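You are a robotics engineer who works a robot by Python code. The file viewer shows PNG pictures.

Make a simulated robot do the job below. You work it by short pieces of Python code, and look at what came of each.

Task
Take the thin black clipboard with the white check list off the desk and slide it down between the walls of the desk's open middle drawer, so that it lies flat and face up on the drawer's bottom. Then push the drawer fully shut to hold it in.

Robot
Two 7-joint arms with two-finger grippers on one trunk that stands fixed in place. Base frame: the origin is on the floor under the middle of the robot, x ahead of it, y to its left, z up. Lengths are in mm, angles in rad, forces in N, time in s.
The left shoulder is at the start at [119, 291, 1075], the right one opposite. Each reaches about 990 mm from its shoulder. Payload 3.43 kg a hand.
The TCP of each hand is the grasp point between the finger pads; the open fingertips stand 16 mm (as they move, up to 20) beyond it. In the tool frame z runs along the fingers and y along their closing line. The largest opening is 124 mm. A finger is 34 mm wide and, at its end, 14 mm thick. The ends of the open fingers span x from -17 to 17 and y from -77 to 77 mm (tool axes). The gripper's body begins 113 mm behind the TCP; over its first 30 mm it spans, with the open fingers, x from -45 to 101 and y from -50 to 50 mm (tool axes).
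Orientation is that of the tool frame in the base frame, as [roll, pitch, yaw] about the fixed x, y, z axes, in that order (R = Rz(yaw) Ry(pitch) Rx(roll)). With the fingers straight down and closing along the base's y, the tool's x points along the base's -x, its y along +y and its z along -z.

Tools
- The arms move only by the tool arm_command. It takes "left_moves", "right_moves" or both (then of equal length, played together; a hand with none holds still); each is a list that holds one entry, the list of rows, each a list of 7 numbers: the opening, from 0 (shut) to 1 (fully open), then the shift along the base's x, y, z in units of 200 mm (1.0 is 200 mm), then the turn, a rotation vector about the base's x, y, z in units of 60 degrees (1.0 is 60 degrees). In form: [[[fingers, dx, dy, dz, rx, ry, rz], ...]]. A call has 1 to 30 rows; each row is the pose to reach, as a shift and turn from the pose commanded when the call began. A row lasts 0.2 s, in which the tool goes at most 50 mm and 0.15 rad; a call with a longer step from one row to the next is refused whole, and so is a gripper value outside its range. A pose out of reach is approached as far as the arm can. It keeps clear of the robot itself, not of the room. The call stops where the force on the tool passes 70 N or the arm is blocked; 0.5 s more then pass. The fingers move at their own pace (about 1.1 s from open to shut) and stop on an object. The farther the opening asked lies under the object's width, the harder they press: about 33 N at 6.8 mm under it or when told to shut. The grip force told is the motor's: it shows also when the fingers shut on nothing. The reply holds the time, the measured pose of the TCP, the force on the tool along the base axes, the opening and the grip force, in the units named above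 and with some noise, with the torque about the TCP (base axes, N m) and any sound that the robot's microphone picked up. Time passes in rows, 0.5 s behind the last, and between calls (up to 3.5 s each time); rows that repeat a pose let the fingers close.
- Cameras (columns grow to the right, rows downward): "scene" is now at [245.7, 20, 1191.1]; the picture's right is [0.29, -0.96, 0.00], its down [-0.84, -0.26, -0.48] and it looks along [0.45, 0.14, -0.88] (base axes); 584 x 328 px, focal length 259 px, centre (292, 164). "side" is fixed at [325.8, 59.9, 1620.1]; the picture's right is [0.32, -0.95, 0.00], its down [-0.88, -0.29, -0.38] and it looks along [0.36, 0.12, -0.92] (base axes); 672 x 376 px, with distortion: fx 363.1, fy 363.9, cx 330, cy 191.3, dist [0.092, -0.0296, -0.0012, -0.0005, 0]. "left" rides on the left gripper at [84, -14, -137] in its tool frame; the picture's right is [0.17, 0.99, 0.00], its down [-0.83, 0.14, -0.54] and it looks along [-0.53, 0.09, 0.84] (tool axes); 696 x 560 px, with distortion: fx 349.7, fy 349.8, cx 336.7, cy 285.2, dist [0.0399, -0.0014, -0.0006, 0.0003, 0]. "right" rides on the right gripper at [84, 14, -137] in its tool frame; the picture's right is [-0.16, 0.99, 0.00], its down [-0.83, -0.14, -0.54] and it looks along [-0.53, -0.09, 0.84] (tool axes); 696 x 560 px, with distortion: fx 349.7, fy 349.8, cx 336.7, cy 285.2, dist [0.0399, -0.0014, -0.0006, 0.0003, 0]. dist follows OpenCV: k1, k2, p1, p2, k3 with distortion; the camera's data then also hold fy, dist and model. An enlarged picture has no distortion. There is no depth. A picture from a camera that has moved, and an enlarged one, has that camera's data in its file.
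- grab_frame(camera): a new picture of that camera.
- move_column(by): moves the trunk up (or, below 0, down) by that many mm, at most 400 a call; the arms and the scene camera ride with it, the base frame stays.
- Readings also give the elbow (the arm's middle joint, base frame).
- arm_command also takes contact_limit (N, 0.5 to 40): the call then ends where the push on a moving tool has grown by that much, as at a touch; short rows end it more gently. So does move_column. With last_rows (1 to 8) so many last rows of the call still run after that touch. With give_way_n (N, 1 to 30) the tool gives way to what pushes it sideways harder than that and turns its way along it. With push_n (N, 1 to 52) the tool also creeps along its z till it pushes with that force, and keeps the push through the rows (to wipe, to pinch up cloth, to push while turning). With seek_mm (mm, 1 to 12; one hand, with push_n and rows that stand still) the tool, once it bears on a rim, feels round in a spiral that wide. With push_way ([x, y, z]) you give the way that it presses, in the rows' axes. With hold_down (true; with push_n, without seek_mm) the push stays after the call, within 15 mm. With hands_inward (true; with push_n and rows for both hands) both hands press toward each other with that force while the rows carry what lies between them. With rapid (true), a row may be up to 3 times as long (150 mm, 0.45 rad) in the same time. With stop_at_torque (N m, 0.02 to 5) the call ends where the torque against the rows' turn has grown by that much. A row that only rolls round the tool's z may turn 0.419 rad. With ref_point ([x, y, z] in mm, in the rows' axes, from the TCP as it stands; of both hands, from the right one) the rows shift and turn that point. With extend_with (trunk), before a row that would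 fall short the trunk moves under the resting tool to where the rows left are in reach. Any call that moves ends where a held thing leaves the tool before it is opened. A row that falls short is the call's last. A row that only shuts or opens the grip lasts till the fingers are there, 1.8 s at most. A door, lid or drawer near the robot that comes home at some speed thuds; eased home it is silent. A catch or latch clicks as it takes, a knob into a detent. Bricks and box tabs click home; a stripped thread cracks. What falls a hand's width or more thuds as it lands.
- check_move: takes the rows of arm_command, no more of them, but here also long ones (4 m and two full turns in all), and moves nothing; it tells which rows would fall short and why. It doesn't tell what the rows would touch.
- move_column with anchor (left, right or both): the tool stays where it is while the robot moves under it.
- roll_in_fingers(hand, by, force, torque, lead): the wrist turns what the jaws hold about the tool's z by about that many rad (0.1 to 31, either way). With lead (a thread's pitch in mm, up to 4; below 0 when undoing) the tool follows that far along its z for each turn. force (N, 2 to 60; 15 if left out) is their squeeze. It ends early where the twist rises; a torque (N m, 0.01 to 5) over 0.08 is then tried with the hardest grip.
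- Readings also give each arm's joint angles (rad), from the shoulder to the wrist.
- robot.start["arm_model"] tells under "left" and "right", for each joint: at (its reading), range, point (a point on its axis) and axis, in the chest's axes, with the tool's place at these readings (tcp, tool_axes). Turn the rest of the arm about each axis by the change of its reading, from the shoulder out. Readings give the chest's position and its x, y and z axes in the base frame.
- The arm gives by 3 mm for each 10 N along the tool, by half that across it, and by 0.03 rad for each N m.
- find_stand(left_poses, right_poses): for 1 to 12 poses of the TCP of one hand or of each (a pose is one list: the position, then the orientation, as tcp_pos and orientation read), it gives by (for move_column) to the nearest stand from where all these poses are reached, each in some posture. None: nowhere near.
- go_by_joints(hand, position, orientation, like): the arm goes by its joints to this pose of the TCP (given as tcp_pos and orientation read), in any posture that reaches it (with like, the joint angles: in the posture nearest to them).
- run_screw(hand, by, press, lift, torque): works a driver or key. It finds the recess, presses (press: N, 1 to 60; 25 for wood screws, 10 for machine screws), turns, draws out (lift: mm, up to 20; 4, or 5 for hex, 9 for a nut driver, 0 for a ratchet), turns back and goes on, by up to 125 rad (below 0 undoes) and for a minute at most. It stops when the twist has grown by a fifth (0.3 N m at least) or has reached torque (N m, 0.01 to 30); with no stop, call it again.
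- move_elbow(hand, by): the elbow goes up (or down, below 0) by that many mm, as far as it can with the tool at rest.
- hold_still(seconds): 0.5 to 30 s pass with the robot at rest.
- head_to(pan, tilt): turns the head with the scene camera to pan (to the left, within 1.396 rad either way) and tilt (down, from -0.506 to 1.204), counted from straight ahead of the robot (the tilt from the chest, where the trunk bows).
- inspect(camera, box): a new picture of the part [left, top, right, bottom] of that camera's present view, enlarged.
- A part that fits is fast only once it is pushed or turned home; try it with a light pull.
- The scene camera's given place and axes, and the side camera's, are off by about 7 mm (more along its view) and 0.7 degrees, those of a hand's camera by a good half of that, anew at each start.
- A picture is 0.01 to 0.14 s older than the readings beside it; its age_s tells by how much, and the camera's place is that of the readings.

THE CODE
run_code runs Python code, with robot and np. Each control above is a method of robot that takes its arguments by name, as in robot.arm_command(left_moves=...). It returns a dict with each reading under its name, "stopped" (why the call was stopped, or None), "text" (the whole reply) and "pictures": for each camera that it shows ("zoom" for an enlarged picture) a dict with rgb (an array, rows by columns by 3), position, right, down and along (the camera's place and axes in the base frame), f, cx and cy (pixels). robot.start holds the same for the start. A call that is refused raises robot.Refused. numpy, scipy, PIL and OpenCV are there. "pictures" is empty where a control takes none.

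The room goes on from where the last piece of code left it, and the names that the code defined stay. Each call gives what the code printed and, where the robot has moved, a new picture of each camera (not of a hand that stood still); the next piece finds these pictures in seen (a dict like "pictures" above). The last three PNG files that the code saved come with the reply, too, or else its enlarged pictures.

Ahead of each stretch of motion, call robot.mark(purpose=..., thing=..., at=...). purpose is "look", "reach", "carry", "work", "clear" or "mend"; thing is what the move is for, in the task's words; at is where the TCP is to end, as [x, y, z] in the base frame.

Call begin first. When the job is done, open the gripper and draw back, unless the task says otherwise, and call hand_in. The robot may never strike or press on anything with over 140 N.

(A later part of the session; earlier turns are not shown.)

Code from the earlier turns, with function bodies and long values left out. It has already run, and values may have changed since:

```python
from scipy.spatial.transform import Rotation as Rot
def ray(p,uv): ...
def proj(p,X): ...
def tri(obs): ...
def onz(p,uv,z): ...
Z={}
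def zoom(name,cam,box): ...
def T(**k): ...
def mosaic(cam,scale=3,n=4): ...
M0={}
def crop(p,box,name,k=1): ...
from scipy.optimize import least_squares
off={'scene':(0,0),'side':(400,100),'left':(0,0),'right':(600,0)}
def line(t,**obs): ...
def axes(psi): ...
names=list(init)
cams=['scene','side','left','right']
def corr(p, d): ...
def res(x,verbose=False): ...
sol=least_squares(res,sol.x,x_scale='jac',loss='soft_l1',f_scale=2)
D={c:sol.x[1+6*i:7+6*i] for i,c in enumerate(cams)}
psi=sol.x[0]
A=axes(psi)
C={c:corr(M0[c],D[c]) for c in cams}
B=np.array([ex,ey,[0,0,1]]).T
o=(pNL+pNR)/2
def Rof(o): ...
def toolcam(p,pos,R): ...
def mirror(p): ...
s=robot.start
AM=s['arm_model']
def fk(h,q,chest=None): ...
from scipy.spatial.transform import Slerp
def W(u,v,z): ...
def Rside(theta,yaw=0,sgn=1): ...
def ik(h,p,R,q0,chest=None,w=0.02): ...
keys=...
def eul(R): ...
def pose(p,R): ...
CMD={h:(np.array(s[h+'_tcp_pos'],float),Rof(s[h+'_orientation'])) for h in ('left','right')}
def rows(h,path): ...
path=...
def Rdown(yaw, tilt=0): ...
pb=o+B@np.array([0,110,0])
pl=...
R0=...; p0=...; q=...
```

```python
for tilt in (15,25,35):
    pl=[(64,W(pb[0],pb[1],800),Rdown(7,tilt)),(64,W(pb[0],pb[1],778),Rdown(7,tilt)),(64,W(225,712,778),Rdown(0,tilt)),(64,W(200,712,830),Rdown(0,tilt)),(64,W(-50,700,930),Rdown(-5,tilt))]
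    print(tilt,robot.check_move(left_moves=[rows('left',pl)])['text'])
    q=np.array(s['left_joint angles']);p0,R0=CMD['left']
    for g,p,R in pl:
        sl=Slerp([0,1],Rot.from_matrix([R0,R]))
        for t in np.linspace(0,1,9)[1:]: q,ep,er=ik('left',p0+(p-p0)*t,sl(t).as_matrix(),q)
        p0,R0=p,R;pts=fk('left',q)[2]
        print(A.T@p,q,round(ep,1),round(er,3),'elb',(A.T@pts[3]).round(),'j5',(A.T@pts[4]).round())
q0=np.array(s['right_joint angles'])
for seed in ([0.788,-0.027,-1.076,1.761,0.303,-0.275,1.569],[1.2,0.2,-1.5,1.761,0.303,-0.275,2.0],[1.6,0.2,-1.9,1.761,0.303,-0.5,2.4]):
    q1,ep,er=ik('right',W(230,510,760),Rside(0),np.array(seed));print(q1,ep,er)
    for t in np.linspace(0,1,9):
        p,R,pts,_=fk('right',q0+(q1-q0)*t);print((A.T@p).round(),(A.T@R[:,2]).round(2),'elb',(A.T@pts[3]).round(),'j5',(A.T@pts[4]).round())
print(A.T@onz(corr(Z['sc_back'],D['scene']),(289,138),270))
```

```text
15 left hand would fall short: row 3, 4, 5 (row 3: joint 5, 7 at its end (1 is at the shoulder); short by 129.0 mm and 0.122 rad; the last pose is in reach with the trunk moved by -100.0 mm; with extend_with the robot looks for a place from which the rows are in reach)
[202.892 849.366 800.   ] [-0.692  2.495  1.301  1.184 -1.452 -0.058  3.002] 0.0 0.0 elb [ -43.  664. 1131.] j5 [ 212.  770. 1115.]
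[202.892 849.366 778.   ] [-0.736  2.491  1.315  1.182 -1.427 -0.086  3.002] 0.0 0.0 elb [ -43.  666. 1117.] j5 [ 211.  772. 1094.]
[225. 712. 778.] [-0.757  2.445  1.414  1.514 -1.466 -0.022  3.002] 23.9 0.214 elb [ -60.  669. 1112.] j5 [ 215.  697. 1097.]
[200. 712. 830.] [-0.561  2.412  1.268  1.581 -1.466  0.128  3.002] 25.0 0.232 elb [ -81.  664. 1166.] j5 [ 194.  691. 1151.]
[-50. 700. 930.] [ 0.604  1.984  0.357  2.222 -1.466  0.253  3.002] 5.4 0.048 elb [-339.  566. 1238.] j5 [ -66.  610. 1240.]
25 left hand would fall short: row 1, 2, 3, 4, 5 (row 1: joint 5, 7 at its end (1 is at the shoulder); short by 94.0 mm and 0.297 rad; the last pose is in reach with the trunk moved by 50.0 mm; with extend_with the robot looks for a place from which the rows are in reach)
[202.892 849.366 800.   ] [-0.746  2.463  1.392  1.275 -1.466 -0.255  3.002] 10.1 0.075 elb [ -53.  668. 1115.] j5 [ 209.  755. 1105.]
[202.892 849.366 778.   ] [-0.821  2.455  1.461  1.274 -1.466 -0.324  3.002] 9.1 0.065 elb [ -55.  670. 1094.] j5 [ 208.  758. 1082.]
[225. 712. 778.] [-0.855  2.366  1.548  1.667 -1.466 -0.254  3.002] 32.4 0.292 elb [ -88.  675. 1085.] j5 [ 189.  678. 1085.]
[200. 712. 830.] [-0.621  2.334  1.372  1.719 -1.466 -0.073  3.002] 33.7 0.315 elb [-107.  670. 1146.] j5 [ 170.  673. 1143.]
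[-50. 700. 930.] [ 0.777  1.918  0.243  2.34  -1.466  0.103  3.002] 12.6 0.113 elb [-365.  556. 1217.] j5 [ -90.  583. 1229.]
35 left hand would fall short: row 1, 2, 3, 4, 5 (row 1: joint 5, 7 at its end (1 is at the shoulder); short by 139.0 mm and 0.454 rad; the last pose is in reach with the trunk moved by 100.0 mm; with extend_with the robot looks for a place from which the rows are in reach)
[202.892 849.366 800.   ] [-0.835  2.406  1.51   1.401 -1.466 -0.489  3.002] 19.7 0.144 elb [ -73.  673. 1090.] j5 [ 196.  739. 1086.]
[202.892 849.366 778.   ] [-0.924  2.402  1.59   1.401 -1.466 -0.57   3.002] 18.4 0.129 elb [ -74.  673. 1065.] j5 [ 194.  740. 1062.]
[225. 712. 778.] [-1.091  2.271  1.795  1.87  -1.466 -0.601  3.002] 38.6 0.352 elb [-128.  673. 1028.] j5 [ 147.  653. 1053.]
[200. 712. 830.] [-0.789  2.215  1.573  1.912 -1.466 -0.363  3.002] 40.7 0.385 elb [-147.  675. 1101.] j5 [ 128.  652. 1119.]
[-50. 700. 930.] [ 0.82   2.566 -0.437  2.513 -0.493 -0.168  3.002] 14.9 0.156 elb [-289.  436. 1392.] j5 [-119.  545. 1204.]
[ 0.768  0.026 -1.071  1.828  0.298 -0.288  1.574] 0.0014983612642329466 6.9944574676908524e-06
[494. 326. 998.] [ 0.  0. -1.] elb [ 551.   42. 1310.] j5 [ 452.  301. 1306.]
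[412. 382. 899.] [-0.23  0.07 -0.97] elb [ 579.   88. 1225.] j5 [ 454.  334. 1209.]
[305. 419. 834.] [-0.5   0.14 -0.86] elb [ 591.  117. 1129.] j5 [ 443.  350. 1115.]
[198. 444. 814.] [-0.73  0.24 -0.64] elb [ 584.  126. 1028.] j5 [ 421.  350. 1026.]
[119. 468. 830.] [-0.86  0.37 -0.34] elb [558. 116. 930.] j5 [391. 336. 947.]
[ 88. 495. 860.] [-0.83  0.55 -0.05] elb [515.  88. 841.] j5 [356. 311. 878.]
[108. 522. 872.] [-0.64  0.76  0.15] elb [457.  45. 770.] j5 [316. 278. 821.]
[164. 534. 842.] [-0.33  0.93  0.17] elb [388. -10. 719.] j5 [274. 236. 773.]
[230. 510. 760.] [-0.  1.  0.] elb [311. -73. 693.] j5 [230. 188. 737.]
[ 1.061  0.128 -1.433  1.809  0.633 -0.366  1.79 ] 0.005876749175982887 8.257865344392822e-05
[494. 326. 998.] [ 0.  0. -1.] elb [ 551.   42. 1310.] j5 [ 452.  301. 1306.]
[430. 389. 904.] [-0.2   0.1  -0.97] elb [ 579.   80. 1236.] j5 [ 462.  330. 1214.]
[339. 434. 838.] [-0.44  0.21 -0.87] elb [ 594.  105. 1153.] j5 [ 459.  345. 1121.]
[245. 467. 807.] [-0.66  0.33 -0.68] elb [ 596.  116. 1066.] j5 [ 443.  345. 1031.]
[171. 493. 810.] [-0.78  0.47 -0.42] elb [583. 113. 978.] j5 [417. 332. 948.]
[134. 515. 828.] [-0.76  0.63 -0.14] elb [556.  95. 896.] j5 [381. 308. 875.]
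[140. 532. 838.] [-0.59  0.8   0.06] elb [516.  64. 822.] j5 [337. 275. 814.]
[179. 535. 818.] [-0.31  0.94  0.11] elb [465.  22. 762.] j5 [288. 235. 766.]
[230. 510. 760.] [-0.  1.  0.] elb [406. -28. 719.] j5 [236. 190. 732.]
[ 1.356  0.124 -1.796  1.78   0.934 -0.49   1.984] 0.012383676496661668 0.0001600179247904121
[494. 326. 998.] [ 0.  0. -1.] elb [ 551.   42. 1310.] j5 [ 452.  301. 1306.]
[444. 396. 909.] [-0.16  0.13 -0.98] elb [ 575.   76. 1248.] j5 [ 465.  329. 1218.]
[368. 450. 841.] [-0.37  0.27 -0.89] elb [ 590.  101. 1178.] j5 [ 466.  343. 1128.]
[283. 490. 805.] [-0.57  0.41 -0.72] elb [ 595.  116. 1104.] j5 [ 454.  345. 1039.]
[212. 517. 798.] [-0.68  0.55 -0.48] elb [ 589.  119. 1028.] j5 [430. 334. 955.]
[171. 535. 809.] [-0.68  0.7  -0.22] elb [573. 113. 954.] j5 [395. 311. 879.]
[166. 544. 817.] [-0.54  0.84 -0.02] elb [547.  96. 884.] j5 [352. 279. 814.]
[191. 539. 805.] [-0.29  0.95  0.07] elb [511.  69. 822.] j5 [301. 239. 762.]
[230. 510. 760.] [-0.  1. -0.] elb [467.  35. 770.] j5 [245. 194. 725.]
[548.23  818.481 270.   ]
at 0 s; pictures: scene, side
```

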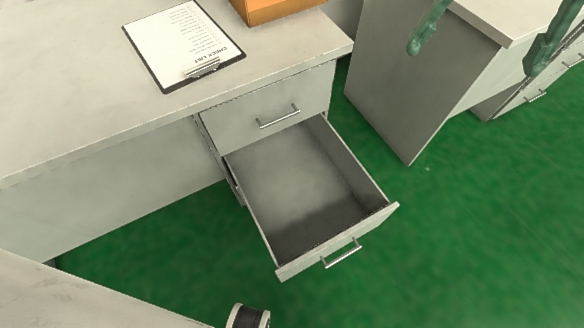

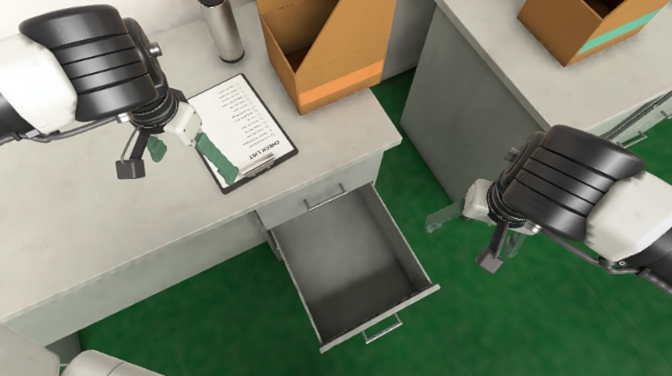

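```python
for yaw,tilt in ((-45,0),(-45,12),(-55,12),(-45,22),(-65,15)):
    pl=[(70,W(pb[0],pb[1],800),Rdown(yaw+7,tilt)),(70,W(pb[0],pb[1],775),Rdown(yaw+7,tilt)),(70,W(225,712,775),Rdown(yaw,tilt)),(70,W(200,712,830),Rdown(yaw,tilt)),(70,W(0,700,1000),Rdown(-45,5))]
    print(yaw,tilt,robot.check_move(left_moves=[rows('left',pl)])['text'])
    q=np.array(s['left_joint angles']);p0,R0=CMD['left']
    for g,p,R in pl:
        sl=Slerp([0,1],Rot.from_matrix([R0,R]))
        for t in np.linspace(0,1,9)[1:]: q,ep,er=ik('left',p0+(p-p0)*t,sl(t).as_matrix(),q)
        p0,R0=p,R;pts=fk('left',q)[2]
        print('  ',A.T@p,q,round(ep,1),round(er,3),'elb',(A.T@pts[3]).round(),'j5',(A.T@pts[4]).round())
```

```text
-45 0 left hand would fall short: row 1, 2 (row 1: joint 2, 5 at its end (1 is at the shoulder); short by 22.0 mm and 0.0 rad; another posture of the arm reaches the last pose; with extend_with the robot looks for a place from which the rows are in reach)
   [202.892 849.366 800.   ] [-0.687  2.566  1.22   0.876 -1.466  0.279  1.978] 3.2 0.027 elb [ -18.  657. 1133.] j5 [ 204.  823. 1122.]
   [202.892 849.366 775.   ] [-0.753  2.566  1.289  0.846 -1.466  0.219  1.958] 2.7 0.023 elb [ -15.  659. 1113.] j5 [ 204.  828. 1098.]
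   [225. 712. 775.] [-0.718  2.477  1.347  1.466 -1.466  0.144  2.362] 0.0 0.0 elb [ -49.  666. 1123.] j5 [ 225.  701. 1099.]
   [200. 712. 830.] [-0.541  2.432  1.232  1.56  -1.466  0.262  2.387] 0.0 0.0 elb [ -75.  661. 1172.] j5 [ 199.  691. 1153.]
   [   0.  700. 1000.] [ 0.435  2.175  0.547  1.955 -1.466  0.574  2.249] 0.0 0.0 elb [-282.  566. 1295.] j5 [ -15.  638. 1309.]
-45 12 every row is in reach
   [202.892 849.366 800.   ] [-0.356  2.54   0.583  1.367 -0.84   0.39   2.469] 0.0 0.0 elb [ -59.  643. 1219.] j5 [ 163.  767. 1107.]
   [202.892 849.366 775.   ] [-0.402  2.537  0.584  1.362 -0.809  0.36   2.476] 0.0 0.0 elb [ -55.  648. 1205.] j5 [ 162.  769. 1083.]
   [225. 712. 775.] [-0.313  2.536  0.666  1.798 -0.84   0.149  2.677] 0.0 0.0 elb [ -63.  638. 1233.] j5 [ 174.  653. 1090.]
   [200. 712. 830.] [-0.172  2.476  0.66   1.865 -0.912  0.219  2.658] 0.0 0.0 elb [-101.  627. 1263.] j5 [ 148.  648. 1143.]
   [   0.  700. 1000.] [ 0.477  2.216  0.462  1.963 -1.395  0.599  2.26 ] 0.0 0.0 elb [-280.  556. 1308.] j5 [ -15.  636. 1308.]
-55 12 every row is in reach
   [202.892 849.366 800.   ] [-0.35   2.528  0.566  1.363 -0.802  0.422  2.295] 0.0 0.0 elb [ -64.  644. 1219.] j5 [ 154.  773. 1107.]
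   [202.892 849.366 775.   ] [-0.396  2.525  0.568  1.358 -0.771  0.392  2.302] 0.0 0.0 elb [ -60.  649. 1205.] j5 [ 154.  775. 1083.]
   [225. 712. 775.] [-0.304  2.52   0.647  1.795 -0.8    0.173  2.49 ] 0.0 0.0 elb [ -70.  639. 1233.] j5 [ 166.  660. 1090.]
   [200. 712. 830.] [-0.161  2.461  0.638  1.86  -0.874  0.243  2.471] 0.0 0.0 elb [-108.  628. 1263.] j5 [ 140.  655. 1143.]
   [   0.  700. 1000.] [ 0.485  2.225  0.446  1.965 -1.38   0.603  2.263] 0.0 0.0 elb [-279.  554. 1311.] j5 [ -15.  636. 1307.]
-45 22 every row is in reach
   [202.892 849.366 800.   ] [-0.307  2.435  0.589  1.565 -0.753  0.125  2.527] 0.0 0.0 elb [-101.  648. 1221.] j5 [ 128.  744. 1098.]
   [202.892 849.366 775.   ] [-0.356  2.436  0.587  1.558 -0.719  0.094  2.528] 0.0 0.0 elb [ -96.  652. 1207.] j5 [ 128.  746. 1074.]
   [225. 712. 775.] [-0.289  2.469  0.644  1.949 -0.769 -0.105  2.718] 0.0 0.0 elb [ -90.  642. 1231.] j5 [ 142.  633. 1079.]
   [200. 712. 830.] [-0.137  2.401  0.638  2.019 -0.847 -0.024  2.707] 0.0 0.0 elb [-131.  630. 1260.] j5 [ 114.  628. 1132.]
   [   0.  700. 1000.] [ 0.481  2.22   0.454  1.964 -1.388  0.601  2.262] 0.0 0.0 elb [-280.  555. 1309.] j5 [ -15.  636. 1307.]
-65 15 every row is in reach
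   [202.892 849.366 800.   ] [-0.331  2.478  0.556  1.409 -0.735  0.395  2.132] 0.0 0.0 elb [ -84.  647. 1219.] j5 [ 133.  775. 1104.]
   [202.892 849.366 775.   ] [-0.378  2.475  0.558  1.403 -0.703  0.365  2.135] 0.0 0.0 elb [ -80.  652. 1205.] j5 [ 133.  777. 1080.]
   [225. 712. 775.] [-0.288  2.472  0.624  1.829 -0.733  0.143  2.303] 0.0 0.0 elb [ -89.  642. 1231.] j5 [ 146.  666. 1086.]
   [200. 712. 830.] [-0.14   2.413  0.613  1.892 -0.811  0.216  2.287] 0.0 0.0 elb [-127.  630. 1260.] j5 [ 120.  660. 1139.]
   [   0.  700. 1000.] [ 0.492  2.233  0.431  1.967 -1.367  0.608  2.265] 0.0 0.0 elb [-279.  552. 1313.] j5 [ -15.  635. 1307.]
at 0 s; pictures: scene, side
```

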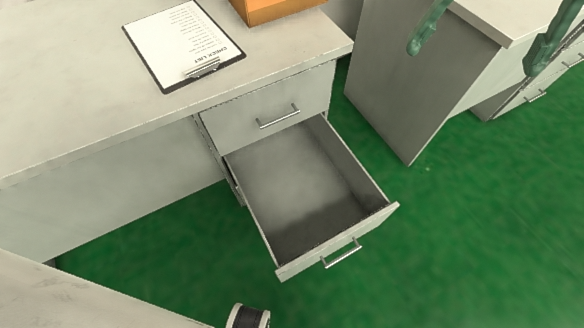

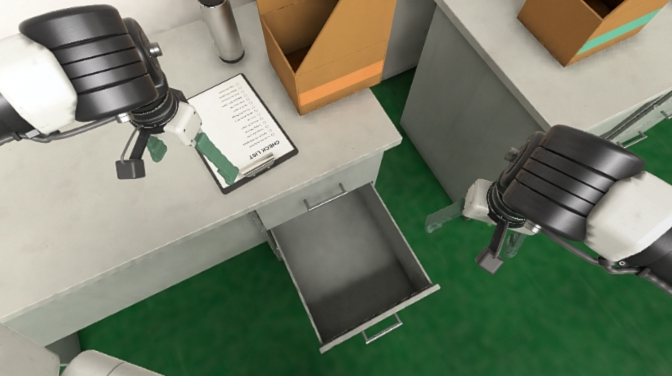

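```python
from scipy.interpolate import PchipInterpolator
GR={'left':124.,'right':124.}
def smooth(h,way,step=40,rstep=0.12,ease=(True,True),n=None):
    p0,R0=CMD[h];way=[(GR[h],p0,R0)]+list(way)
    X=np.array([np.r_[g,p,Rot.from_matrix(R@R0.T).as_rotvec()] for g,p,R in way])
    def cost(X):
        d=np.diff(X,axis=0)
        return np.r_[0,np.cumsum(np.maximum.reduce([np.linalg.norm(d[:,1:4],axis=1)/step,np.linalg.norm(d[:,4:],axis=1)/rstep,np.abs(d[:,0])/22.,np.full(len(d),1e-6)]))]
    c=cost(X);f=PchipInterpolator(c,X);tt=np.linspace(0,c[-1],400);Y=f(tt);c2=cost(Y)
    N=n or int(np.ceil(c2[-1]+sum(ease)))
    w=np.ones(N)
    for i,k in enumerate((1/3,2/3)):
        if i<N:
            if ease[0]: w[i]=min(w[i],k)
            if ease[1]: w[N-1-i]=min(w[N-1-i],k)
    ss=np.cumsum(w)/w.sum()*c2[-1]
    return [(y[0],y[1:4],Rot.from_rotvec(y[4:]).as_matrix()@R0) for y in f(np.interp(ss,c2,tt))]
def show(r,hs=('left','right')):
    print('t',r.get('time'),'stopped',r['stopped'])
    for h in hs:
        if h+'_tcp_pos' in r:
            R=A.T@Rof(r[h+'_orientation'])
            print(' ',h,'uvz',(A.T@r[h+'_tcp_pos']).round(1),'z',R[:,2],'y',R[:,1],'F',(A.T@r[h+'_wrist_force']).round(1),'T',(A.T@r[h+'_torque']).round(2),'open',r[h+'_opening'],r[h+'_grip_force'],'\n   q',r[h+'_joint angles'],'elb',(A.T@r[h+'_elbow']).round())
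    for l in r['text'].split('\n'):
        if not l.startswith(('left_','right_','time','chest axes','head')) or 'mean' in l: print('  |',l)
def sync(r,h): CMD[h]=(np.array(r[h+'_tcp_pos'],float),Rof(r[h+'_orientation']))
def play(paths,**kw):
    global last
    r=robot.arm_command(**{h+'_moves':[rows(h,p)] for h,p in paths.items()},**kw);last=r
    for h,p in paths.items():
        GR[h]=p[-1][0]
        if r['stopped']: sync(r,h)
        else: CMD[h]=(np.array(p[-1][1]),p[-1][2])
    show(r,tuple(paths));return r
pb=o+B@np.array([0,120,0])
RL=Rdown(-38,12)
robot.mark(purpose='reach',thing='clipboard',at=W(pb[0],pb[1],782).tolist())
path=smooth('left',[(70,W(pb[0]-8,pb[1]-10,835),RL),(70,W(pb[0],pb[1],796),RL)])
print(len(path),robot.check_move(left_moves=[rows('left',path)])['text'])
r=play({'left':path})
if not r['stopped'] and np.linalg.norm(np.array(r['left_tcp_pos'])-CMD['left'][0])<6:
    r=play({'left':[(70,W(pb[0],pb[1],z),RL) for z in np.arange(793,771,-3)]},contact_limit=4)
```

```text
11 every row is in reach
t 2.7 stopped None
  left uvz [201.5 858.3 798.6] z [ 0.126  0.161 -0.979] y [-0.79   0.613 -0.001] F [-0.3  0.3  0.4] T [ 0.02 -0.02 -0.02] open 71.5 0.1 
   q [-0.433, 2.494, 0.742, 1.293, -0.976, 0.344, 2.361] elb [ -63.  654. 1195.]
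  | left joints allow a turn about the tool's z of: [5.411, -0.698]
  | trunk travel left (down, up): [-226.0, 365.0]
  | chest position: [104.1, 0.5, 1088.8]
t 4.4 stopped stopped in row 6 (left hand): the force on the tool changed by as much as was asked; the commanded pose now lies on the row's line, as far along as the tool got
  left uvz [203.3 858.9 785.6] z [ 0.129  0.162 -0.978] y [-0.79   0.613 -0.003] F [-0.6 -1.1 -0.2] T [ 0.   -0.01 -0.01] open 68.5 0.0 
   q [-0.456, 2.494, 0.742, 1.29, -0.956, 0.332, 2.365] elb [ -63.  654. 1190.]
  | left joints allow a turn about the tool's z of: [5.411, -0.698]
  | trunk travel left (down, up): [-226.0, 365.0]
  | chest position: [103.9, 0.4, 1088.7]
  | stopped in row 6 (left hand): the force on the tool changed by as much as was asked; the commanded pose now lies on the row's line, as far along as the tool got
at 4 s; pictures: scene, left, side
```

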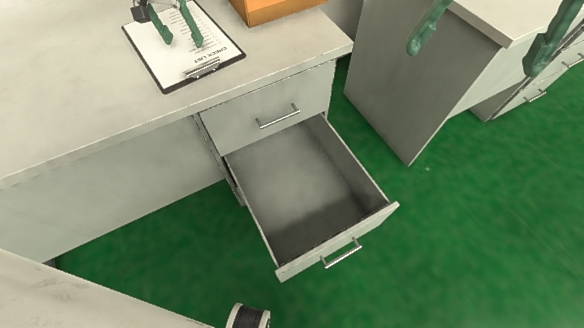

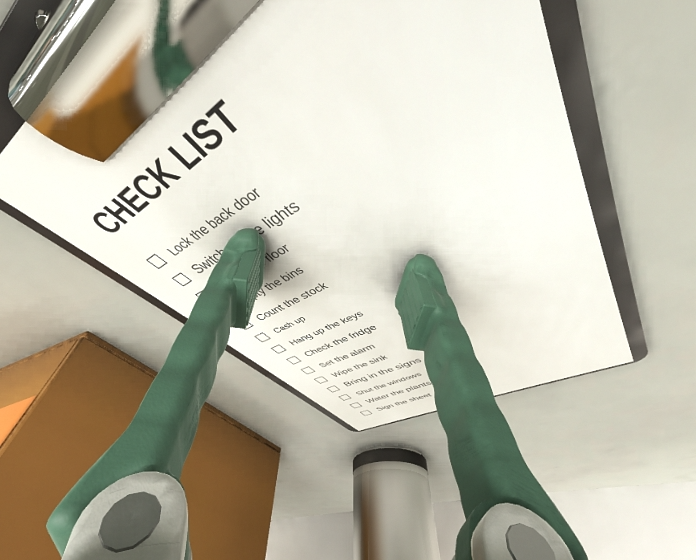

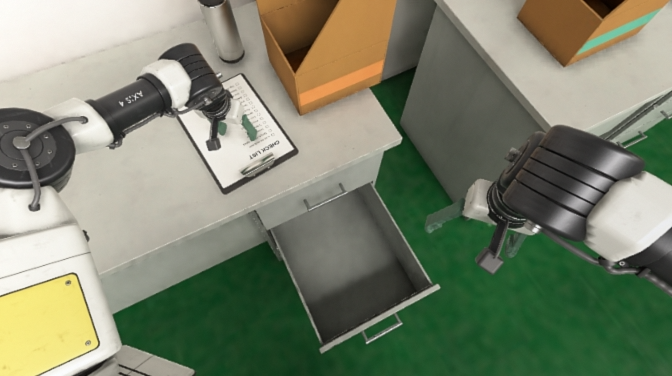

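```python
print(last['text'])
zoom('l_f70','left',[190,200,480,380]);Lread=last
robot.mark(purpose='work',thing='clipboard',at=W(228,720,782).tolist())
p0=A.T@CMD['left'][0]
hold=[(70,CMD['left'][0].copy(),CMD['left'][1])]*2
path=hold+smooth('left',[(70,W(228,720,p0[2]),Rdown(-45,12))],step=14)
print(len(path))
r=play({'left':path},push_n=8,push_way=[0,0,-1])
```

```text
time: 4.4
left_tcp_pos: [752.6, 461.1, 785.6]
left_orientation: [-3.139, 0.208, -3.019]
left_wrist_force: [-1.2, -0.3, -0.2]
left_torque: [-0.01, -0.01, -0.01]
left_opening: 68.5
left_grip_force: 0.0
left_joint angles: [-0.456, 2.494, 0.742, 1.29, -0.956, 0.332, 2.365]
left_elbow: [419.4, 506.2, 1190.0]
right_tcp_pos: [578.1, -121.4, 995.7]
right_orientation: [-3.141, -0.001, -3.14]
right_wrist_force: [0.1, -0.3, 0.2]
right_torque: [0.01, -0.03, -0.02]
right_opening: 123.9
right_grip_force: 0.0
right_joint angles: [2.943, 0.262, -1.848, 1.628, -1.461, 0.654, 2.878]
right_elbow: [418.6, -362.3, 1307.5]
left joints allow a turn about the tool's z of: [5.411, -0.698]
trunk travel left (down, up): [-226.0, 365.0]
chest position: [103.9, 0.4, 1088.7]
chest axes: [[0.7752, 0.0001, -0.6317], [0.0, 1.0, 0.0001], [0.6317, -0.0001, 0.7752]]
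head pan, tilt: [0.293, 1.075]
stopped in row 6 (left hand): the force on the tool changed by as much as was asked; the commanded pose now lies on the row's line, as far along as the tool got
l_f70 (562, 696, 3) 845.1 352.0 269.3
15
t 7.9 stopped None
  left uvz [226.8 720.8 785.6] z [ 0.153  0.157 -0.976] y [-0.708  0.706  0.003] F [-0.9  2.8  6.8] T [-0.04 -0.01 -0.01] open 68.5 0.1 
   q [-0.375, 2.468, 0.822, 1.759, -0.979, 0.124, 2.602] elb [ -78.  649. 1212.]
  | left joints allow a turn about the tool's z of: [5.585, -0.349]
  | trunk travel left (down, up): [-226.0, 365.0]
  | chest position: [103.5, 0.4, 1088.8]
at 8 s; pictures: scene, left, side, l_f70.png
```

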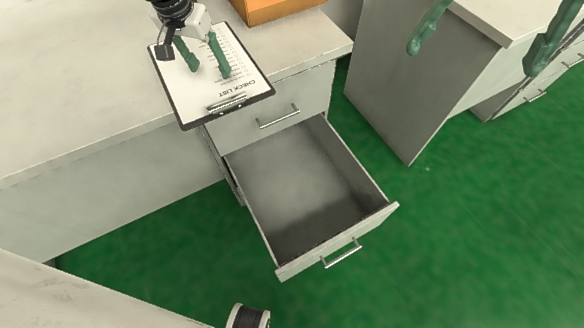

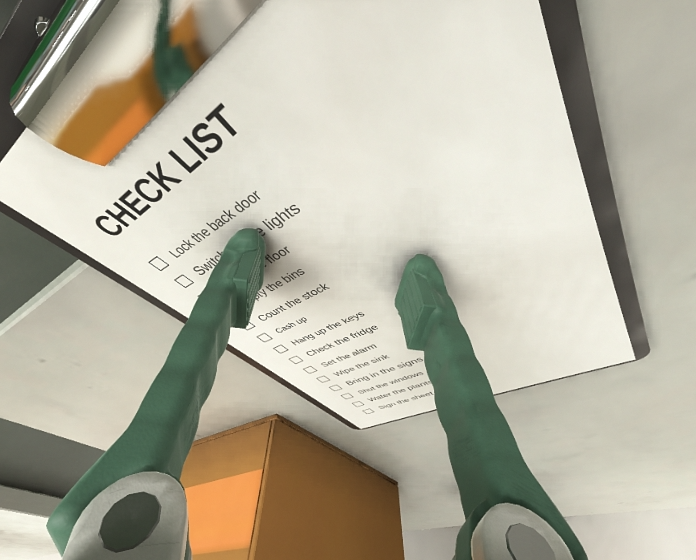

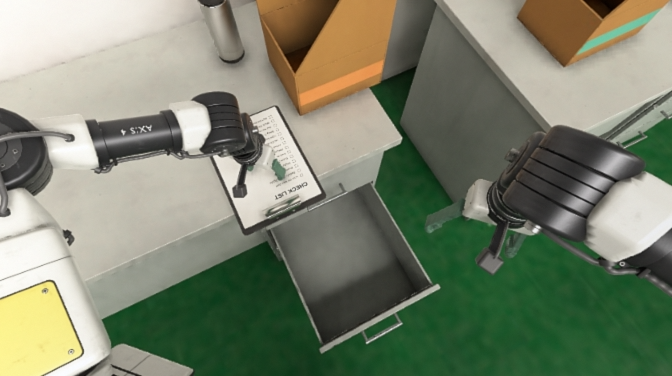

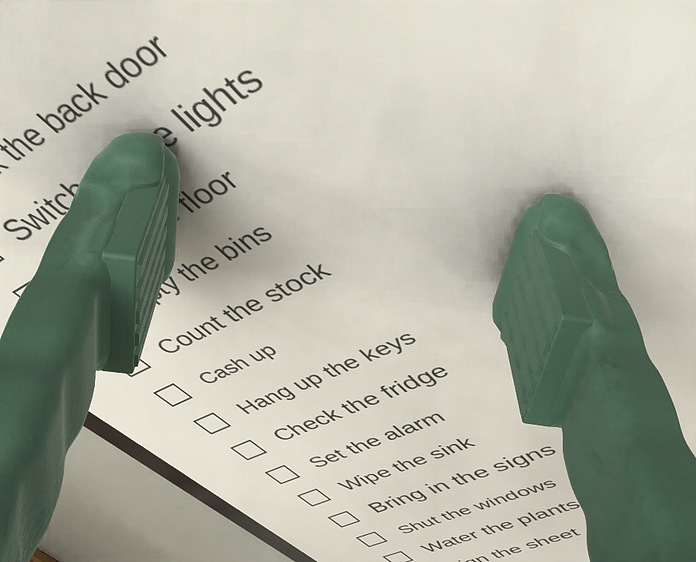

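```python
tc=toolcam(corr(Z['l_f70'],D['left']),Lread['left_tcp_pos'],Rof(Lread['left_orientation']))
for nm,a,b in [('base+',(133,257),(557,320)),('base-',(131,372),(523,422)),('neck',(159,185),(540,236)),('tip',(157,134),(540,198))]:
    print(nm,*tri([(tc,a),(mirror(tc),b)]))
tc=toolcam(C['left'],s['left_tcp_pos'],Rof(s['left_orientation']))
for nm,a,b in [('base+',(478,227),(1314,343)),('base-',(489,374),(1255,469)),('neck',(486,133),(1307,251)),('tip',(482,78),(1315,205)),('pivot',(308,945),(1472,1022))]:
    print('open',nm,*tri([(tc,np.add(a,(100,600))),(mirror(tc),np.add(b,(100,600)))]))
zoom('sc_b2','scene',[135,15,290,140]);zoom('sd_b2','side',[200,95,345,245]);
```

```text
base+ [  8.77  -36.624 -14.749] [0.5, 0.5]
base- [-12.554 -35.692 -18.413] [0.2, 0.2]
neck [ 12.79  -36.253   5.66 ] [0.3, 0.3]
tip [ 12.347 -40.506  25.615] [0.8, 0.8]
open base+ [ 10.82  -55.839 -20.126] [0.1, 0.1]
open base- [-12.356 -55.288 -21.093] [0.0, 0.0]
open neck [ 10.841 -63.155   4.881] [0.0, 0.0]
open tip [ 13.375 -67.651  16.881] [0.3, 0.3]
open pivot [  14.378  -37.197 -103.473] [0.3, 0.3]
sc_b2 (328, 584, 3) 680.5 500.6 391.0
sd_b2 (378, 672, 3) 921.3 479.8 241.8
at 8 s; pictures: sc_b2.png, sd_b2.png
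```

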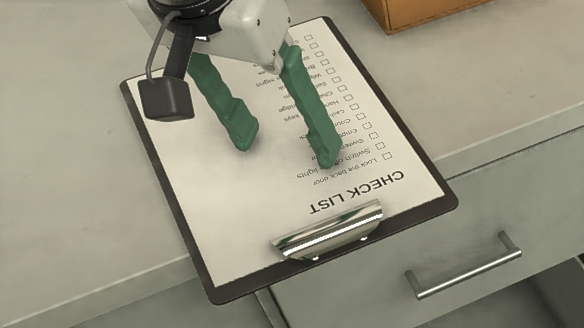

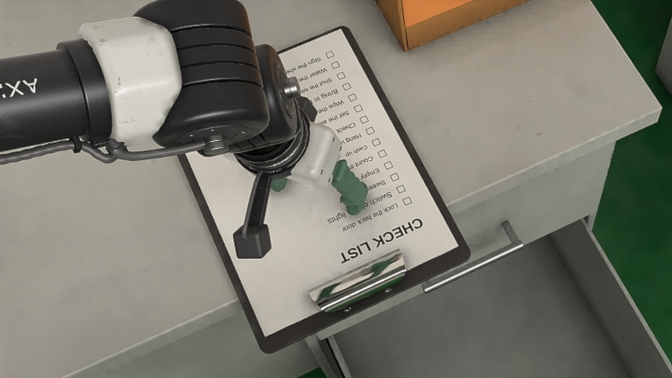

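```python
a=corr(Z['sc_b2'],D['scene']);b=corr(Z['sd_b2'],D['side'])
for nm,ua,ub in [('NL',(215,287),(266,336)),('NR',(446,194),(458,246)),('FR',(322,18),(341,29))]:
    print(nm,A.T@onz(a,ua,762),A.T@onz(b,ub,762))
def hull(g):
    # points on the hand's outline in the tool frame
    ang=np.radians(-31.2*(1-g/130.)+1.4);c,s_=np.cos(ang),np.sin(ang);P_=[]
    for y,z in [(65,17),(77,10),(55.6,-20),(73,-20),(64,-60),(50,-100)]:
        dy,dz=y-38,z+102;y2,z2=38+dy*c+dz*s_,-102-dy*s_+dz*c
        P_+=[(x,sy*y2,z2) for x in (-17,17) for sy in (-1,1)]
    P_+=[(x,y,z) for x in (-45,45) for y in (-50,50) for z in (-113,-150,-190)]
    P_+=[(x,y,z) for x in (70,115) for y in (-10,38) for z in (-120,-170)]
    return np.array(P_,float)
def boxd(X,lo,hi): return np.linalg.norm(np.maximum(np.maximum(np.array(lo)-X,X-np.array(hi)),0),axis=-1)
q0=np.array(last['right_joint angles'])
for v in (470,500,530):
  for seed in ([0.788,-0.027,-1.076,1.761,0.303,-0.275,1.569],[1.2,0.2,-1.5,1.761,0.303,-0.275,2.0]):
    q1,ep,er=ik('right',W(228,v,760),Rside(0),np.array(seed));dm=[]
    for t in np.linspace(0,1,21):
        p,R,pts,_=fk('right',q0+(q1-q0)*t);X=(hull(124)@R.T+p)@A
        dm.append(min(boxd(X,(112,582,755),(344,905,770)).min(),boxd(X,(-900,653,728),(601,1300,757)).min()))
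    print(v,q1,np.round(dm))
```

```text
NL [121.109 601.601 762.   ] [121.829 601.976 762.   ]
NR [331.841 602.368 762.   ] [329.886 603.528 762.   ]
FR [328.819 896.959 762.   ] [328.563 899.573 762.   ]
470 [ 0.703  0.099 -1.089  1.935  0.322 -0.29   1.542] [308. 259. 219. 192. 176. 163. 147. 134. 122. 110.  98.  86.  77.  70.  64.  59.  52.  49.  54.  73. 110.]
470 [ 1.     0.196 -1.451  1.918  0.67  -0.357  1.719] [308. 261. 220. 187. 166. 151. 131. 115. 101.  89.  78.  68.  59.  51.  47.  44.  43.  46.  56.  78. 110.]
500 [ 0.75   0.042 -1.077  1.855  0.307 -0.289  1.563] [308. 259. 219. 191. 173. 155. 137. 122. 108.  95.  81.  69.  59.  54.  50.  45.  36.  26.  27.  45.  85.]
500 [ 1.045  0.142 -1.439  1.836  0.645 -0.365  1.769] [308. 261. 220. 185. 162. 146. 121. 103.  88.  74.  61.  49.  39.  31.  25.  21.  20.  21.  30.  53.  85.]
530 [ 0.797 -0.016 -1.065  1.77   0.291 -0.282  1.583] [308. 259. 218. 189. 170. 148. 127. 110.  94.  80.  65.  52.  45.  43.  43.  39.  27.  13.   2.  22.  65.]
530 [ 1.087  0.088 -1.426  1.75   0.618 -0.365  1.819] [308. 261. 219. 184. 160. 141. 112.  92.  74.  59.  44.  31.  20.  11.   4.   2.   0.   0.   5.  33.  65.]
at 8 s; pictures: none, as the robot has not moved
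```

```python
sync(last,'left')
robot.mark(purpose='clear',thing='clipboard',at=W(20,690,1030).tolist())
path=smooth('left',[(70,W(218,720,835),Rdown(-45,12)),(70,W(20,690,1030),Rdown(-45,10))])
print(robot.check_move(left_moves=[rows('left',path)])['text'])
r=play({'left':path})
if not r['stopped']:
    q1,ep,er=ik('right',W(226,455,760),Rside(0),np.array([0.788,-0.027,-1.076,1.761,0.303,-0.275,1.569]))
    robot.mark(purpose='reach',thing='clipboard',at=W(226,618,760).tolist())
    r=robot.go_by_joints(hand='right',position=W(226,455,760).tolist(),orientation=eul(Rside(0)),like=q1.tolist());last=r
    show(r);CMD['right']=(W(226,455,760),Rside(0))
```

```text
every row is in reach
t 10.5 stopped None
  left uvz [  19.2  688.2 1026.5] z [ 0.121  0.12  -0.985] y [-0.703  0.711  0.001] F [-0.1  0.3 -0.2] T [ 0.06  0.   -0.04] open 68.5 0.1 
   q [0.585, 2.288, 0.398, 2.016, -1.269, 0.63, 2.351] elb [-286.  530. 1332.]
  | left joints allow a turn about the tool's z of: [5.411, -0.524]
  | trunk travel left (down, up): [-226.0, 365.0]
  | chest position: [103.3, 0.0, 1087.6]
Traceback (most recent call last):
  File "code21", line 10, in <module>
    r=robot.go_by_joints(hand='right',position=W(226,455,760).tolist(),orientation=eul(Rside(0)),like=q1.tolist());last=r
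Refused: it found no way there; nothing moved
at 10 s; pictures: scene, left, side
```

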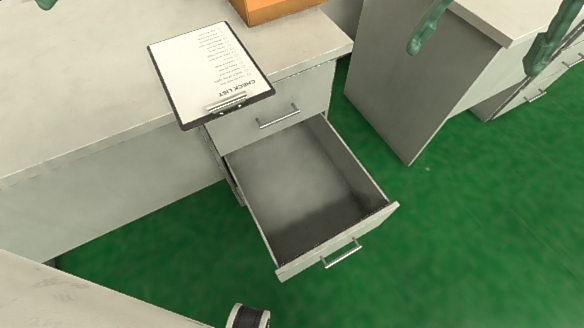

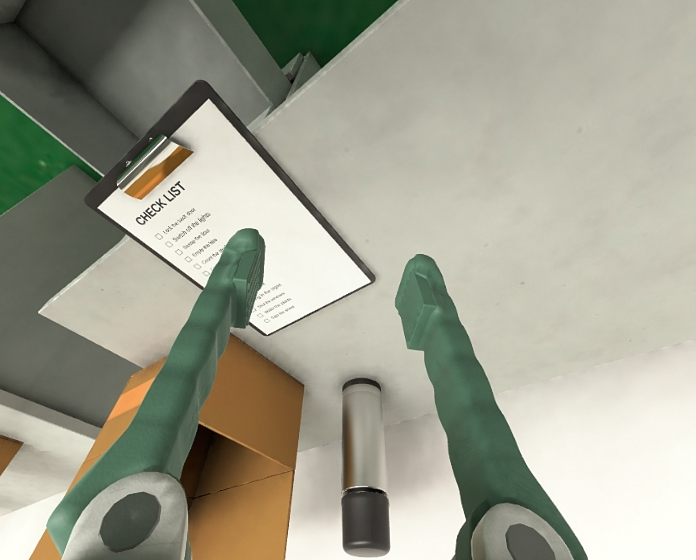

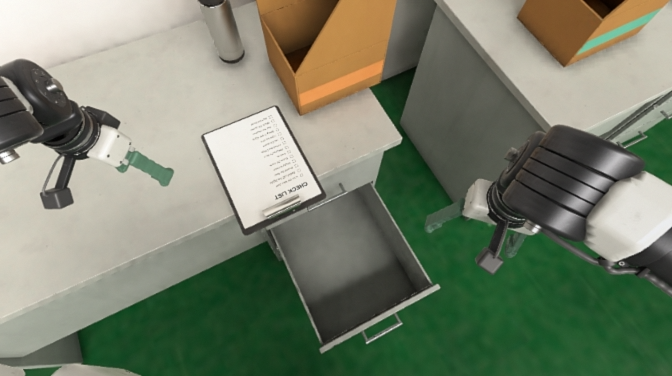

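```python
q0=np.array(last['right_joint angles'])
pe=W(226,530,760)
q1,ep,er=ik('right',pe,Rside(0),np.array([0.788,-0.027,-1.076,1.761,0.303,-0.275,1.569]))
def cand(mix,N=12,pe=pe,q1=q1):
    out=[];ps=CMD['right'][0]
    for t in np.linspace(0,1,N+1)[1:]:
        p,R,_,_=fk('right',q0+(q1-q0)*t);R=Rot.from_matrix(R).as_matrix()
        out.append((124-74*t,mix*p+(1-mix)*(ps+(pe-ps)*t),R))
    return out
tail=[(50,W(226,618,760),Rside(0)),(0,W(230,600,785),Rside(0)),(0,W(350,320,790),Rside(3)),(0,W(361,330,720),Rside(25)),(0,W(361,390,600),Rside(38)),(0,W(361,550,442),Rside(36))]
for mix in (1,0.5,0):
    print(mix,robot.check_move(right_moves=[rows('right',cand(mix)+tail)])['text'])
```

```text
1 every row is in reach
0.5 every row is in reach
0 every row is in reach
at 10 s; pictures: scene, side
```

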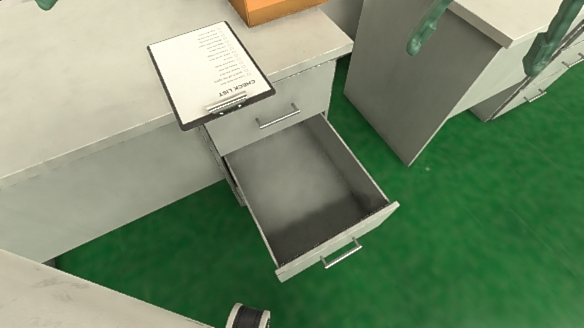

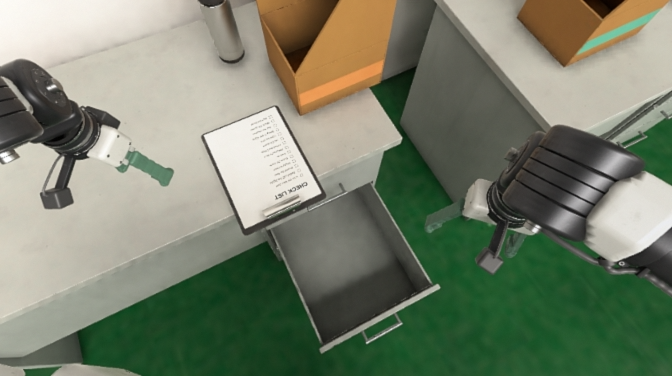

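```python
path=smooth('right',cand(0.2),rstep=0.125)
dm=[]
for g,p,R in path:
    X=(hull(g)@R.T+p)@A;dm.append(min(boxd(X,(112,582,755),(344,905,770)).min(),boxd(X,(-900,653,728),(601,1300,757)).min()))
print(len(path),np.round(dm))
ck=robot.check_move(right_moves=[rows('right',(path+tail)[:30])])['text'];print(ck)
if ck.startswith('every') and min(dm)>25:
    robot.mark(purpose='reach',thing='clipboard',at=W(226,618,760).tolist())
    r=play({'right':path})
    zoom('r_pre','right',[150,100,550,420])
```

```text
29 [302. 293. 280. 269. 258. 248. 240. 231. 207. 185. 166. 148. 133. 121. 110. 100.  90.  81.  72.  63.  55.  48.  42.  39.  35.  34.  34.  37.  37.]
every row is in reach
t 16.8 stopped None
  right uvz [225.7 529.6 760.6] z [0.001 1.    0.001] y [ 0.004 -0.001  1.   ] F [-0.1 -0.4 -0.1] T [-0.01  0.01  0.02] open 49.1 0.0 
   q [1.065, 0.077, -1.4, 1.751, 0.599, -0.36, 1.801] elb [399. -13. 717.]
  | right joints allow a turn about the tool's z of: [1.396, -5.411]
  | trunk travel left (down, up): [-226.0, 365.0]
  | chest position: [103.8, -0.4, 1087.3]
r_pre (562, 696, 3) 616.3 325.5 324.0
at 17 s; pictures: scene, right, side, r_pre.png
```

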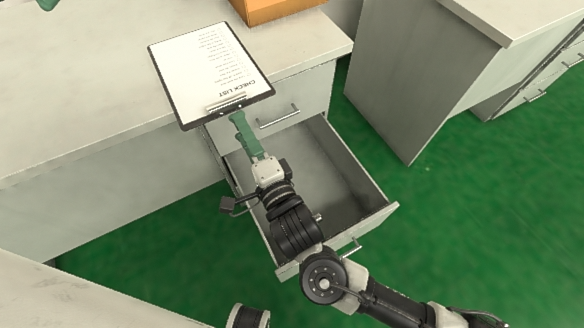

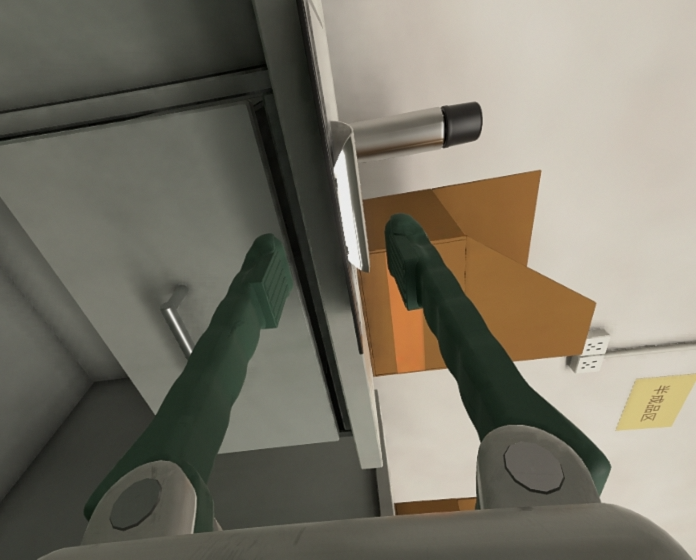

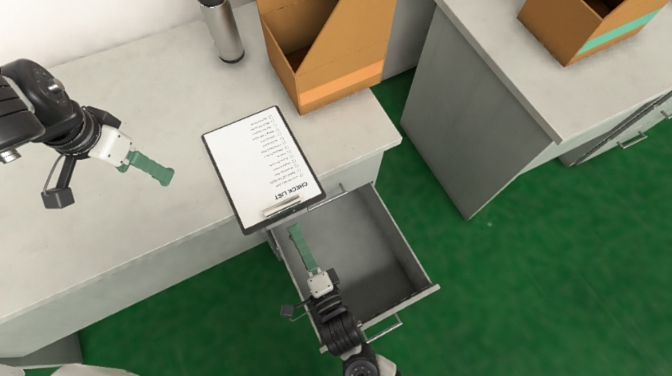

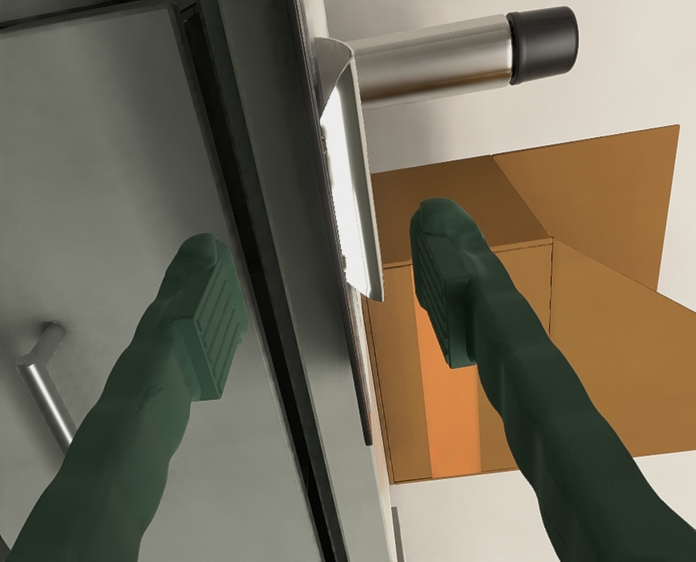

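```python
def onplane(p,uv,axis,val):
    o_,d=ray(p,uv);o_=A.T@o_;d=A.T@d;return o_+d*(val-o_[axis])/d[axis]
zoom('r_pre2','right',[290,100,410,290])
a=corr(Z['r_pre'],D['right'])
print('cam',A.T@a['position'])
for uv in [(286,0),(296,0),(367,444),(372,443),(330,212),(337,212)]: print('edge',onplane(a,uv,1,583))
for uv in [(315,37),(340,41),(352,53)]: print('clip',onplane(a,uv,0,176),onplane(a,uv,0,182))
for uv in [(321,121),(384,299),(369,299),(348,281)]: print('clip',onplane(a,uv,1,595),onplane(a,uv,1,603))
for uv in [(304,0),(388,485)]: print('desk',onplane(a,uv,1,653))
```

```text
r_pre2 (562, 696, 3) 1046.6 308.3 547.4
cam [143.947 391.624 777.941]
edge [157.881 583.    764.88 ]
edge [158.346 583.    767.598]
edge [326.056 583.    764.906]
edge [325.849 583.    767.051]
edge [221.212 583.    766.621]
edge [221.603 583.    768.898]
clip [176.    642.356 768.988] [182.    689.29  767.312]
clip [176.    621.445 777.943] [182.    664.465 777.943]
clip [176.    593.401 781.009] [182.    631.171 781.583]
clip [194.72  595.    768.186] [196.717 603.    767.802]
clip [264.326 595.    780.414] [269.061 603.    780.511]
clip [263.356 595.    774.774] [268.053 603.    774.649]
clip [254.291 595.    768.04 ] [258.631 603.    767.65 ]
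desk [164.12  653.    766.785]
desk [428.029 653.    768.183]
at 17 s; pictures: r_pre2.png
```

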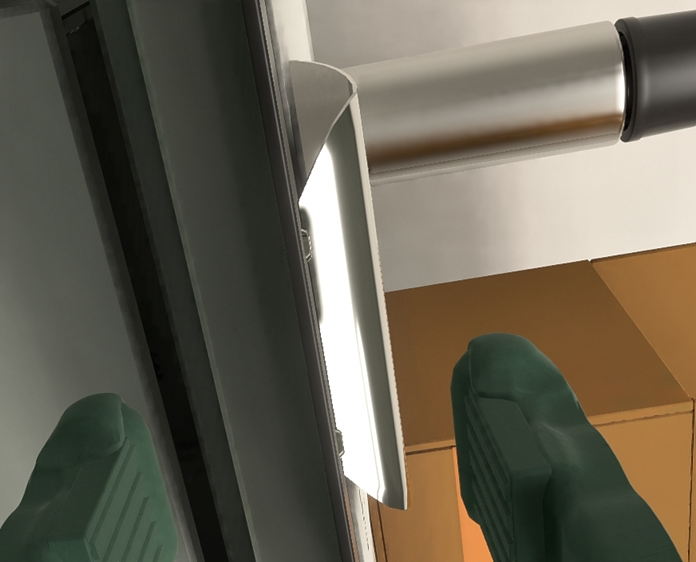

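```python
izp=25+names.index('zp');izd=25+names.index('zd')
def res2(x): return np.r_[res(x),(x[izp]-766.7)/0.5,(x[izp]-x[izd]-3.5)/0.7]
sol=least_squares(res2,sol.x,x_scale='jac')
D={c:sol.x[1+6*i:7+6*i] for i,c in enumerate(cams)};print(D)
A2=axes(sol.x[0]);print(np.degrees(sol.x[0]),np.degrees(psi))
V=dict(zip(names,sol.x[25:]));print({k:round(float(v),1) for k,v in V.items() if k[0]!='_'})
a=corr(Z['sc_b2'],D['scene']);b=corr(Z['sd_b2'],D['side'])
for nm,ua,ub in [('NL',(215,287),(266,336)),('NR',(446,194),(458,246)),('FR',(322,18),(341,29))]:
    print(nm,A.T@onz(a,ua,766.7),A.T@onz(b,ub,766.7))
a=corr(Z['r_pre2'],D['right']);print(A.T@a['position'])
print('rivets',onplane(a,(308,245),1,592),onplane(a,(341,445),1,592))
a=corr(seen['right'],D['right'])
print('desk corner',onplane(a,(384,467),0,V['udR']),'drawer corner',onplane(a,(246,104),1,V['vf1']))
```

```text
{'scene': array([  7.593, -11.859, -12.83 ,   0.009,  -0.007,   0.014]), 'side': array([ 3.047,  1.498, -0.861,  0.011,  0.   ,  0.006]), 'left': array([-0.404, -4.096, -3.206, -0.002, -0.001,  0.005]), 'right': array([ 4.084,  2.042, -3.333,  0.001,  0.   ,  0.001])}
44.77195138803525 44.81470718385062
{'u1': 1078.3, 'v1': 413.3, 'u2': 995.5, 'v2': 1073.0, 'u3': 996.8, 'v3': 476.9, 'u4': 463.4, 'v4': 683.3, 'zd': 761.9, 'u5': 262.9, 'v5': 660.6, 'u6': 145.8, 'v6': 652.1, 'udR': 597.2, 'vd': 651.6, 'zdb': 735.3, 'ubox': 380.8, 'vbox': 841.6, 'uNL': 112.0, 'vNL': 726.2, 'zp': 766.4, 'uNR': 319.8, 'vNR': 751.8, 'uFR': 283.5, 'vFR': 1045.9, 'uFL': 76.8, 'vFL': 1019.8, 'uc1': 286.5, 'vc1': 817.1, 'uc2': 262.2, 'vc2': 1016.9, 'urL': 195.4, 'vrL': 725.6, 'zr': 765.5, 'urR': 238.8, 'vrR': 731.3, 'ufL': 160.4, 'vf1': 671.1, 'zf1b': 494.5, 'uhL': 295.1, 'vh1': 633.4, 'zh1': 605.0, 'uhR': 424.5, 'vh2': 237.4, 'zh2':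 381.7, 'ufR': 560.5, 'vfo': 273.7, 'zft': 482.9, 'vfi': 286.5, 'zfb': 253.4, 'uiR': 546.4, 'vi': 293.9, 'zb': 277.3, 'uoR': 552.1, 'zw': 462.1, 'uiL': 174.4}
NL [121.408 602.27  766.7  ] [122.142 601.716 766.7  ]
NR [331.52  602.808 766.7  ] [329.37  603.106 766.7  ]
FR [328.964 896.915 766.7  ] [328.415 898.445 766.7  ]
[143.239 387.935 780.335]
rivets [202.642 592.    770.387] [246.853 592.    770.077]
desk corner [597.221 649.888 765.596] drawer corner [159.165 671.103 712.248]
at 17 s; pictures: none, as the robot has not moved
```

```python
D['left']=np.array([1.537,-5.258,0.399,0,-0.003,0.003]);D['right']=np.array([1.84,0.98,0.365,0.003,0.001,0])
pg=W(225.5,625,767);Rg=Rside(8)
robot.mark(purpose='reach',thing='clipboard',at=pg.tolist())
path=smooth('right',[(50,W(225.5,572,771),Rside(6)),(50,pg,Rg)],step=22)+[(0,pg,Rg)]*2
r=play({'right':path})
zoom('r_g','right',[230,60,480,400]);zoom('sc_g','scene',[135,15,300,150]);
```

```text
t 19.9 stopped None
  right uvz [226. 625. 767.] z [ 0.006  0.989 -0.148] y [0.001 0.148 0.989] F [0.4 1.3 0.3] T [-0.23  0.03 -0.02] open 9.7 32.7 
   q [1.21, -0.11, -1.297, 1.527, 0.415, -0.548, 1.923] elb [378.  73. 752.]
  | left_mean force: [0.05, -0.02, 0.13]
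  | right_mean force: [-0.02, -0.05, -0.02]
  | right joints allow a turn about the tool's z of: [0.175, -2.793]
  | trunk travel left (down, up): [-226.0, 365.0]
  | chest position: [103.4, -1.1, 1087.2]
r_g (562, 696, 3) 585.5 317.9 370.4
sc_g (328, 584, 3) 630.1 473.0 362.0
at 20 s; pictures: scene, right, side, r_g.png, sc_g.png
```

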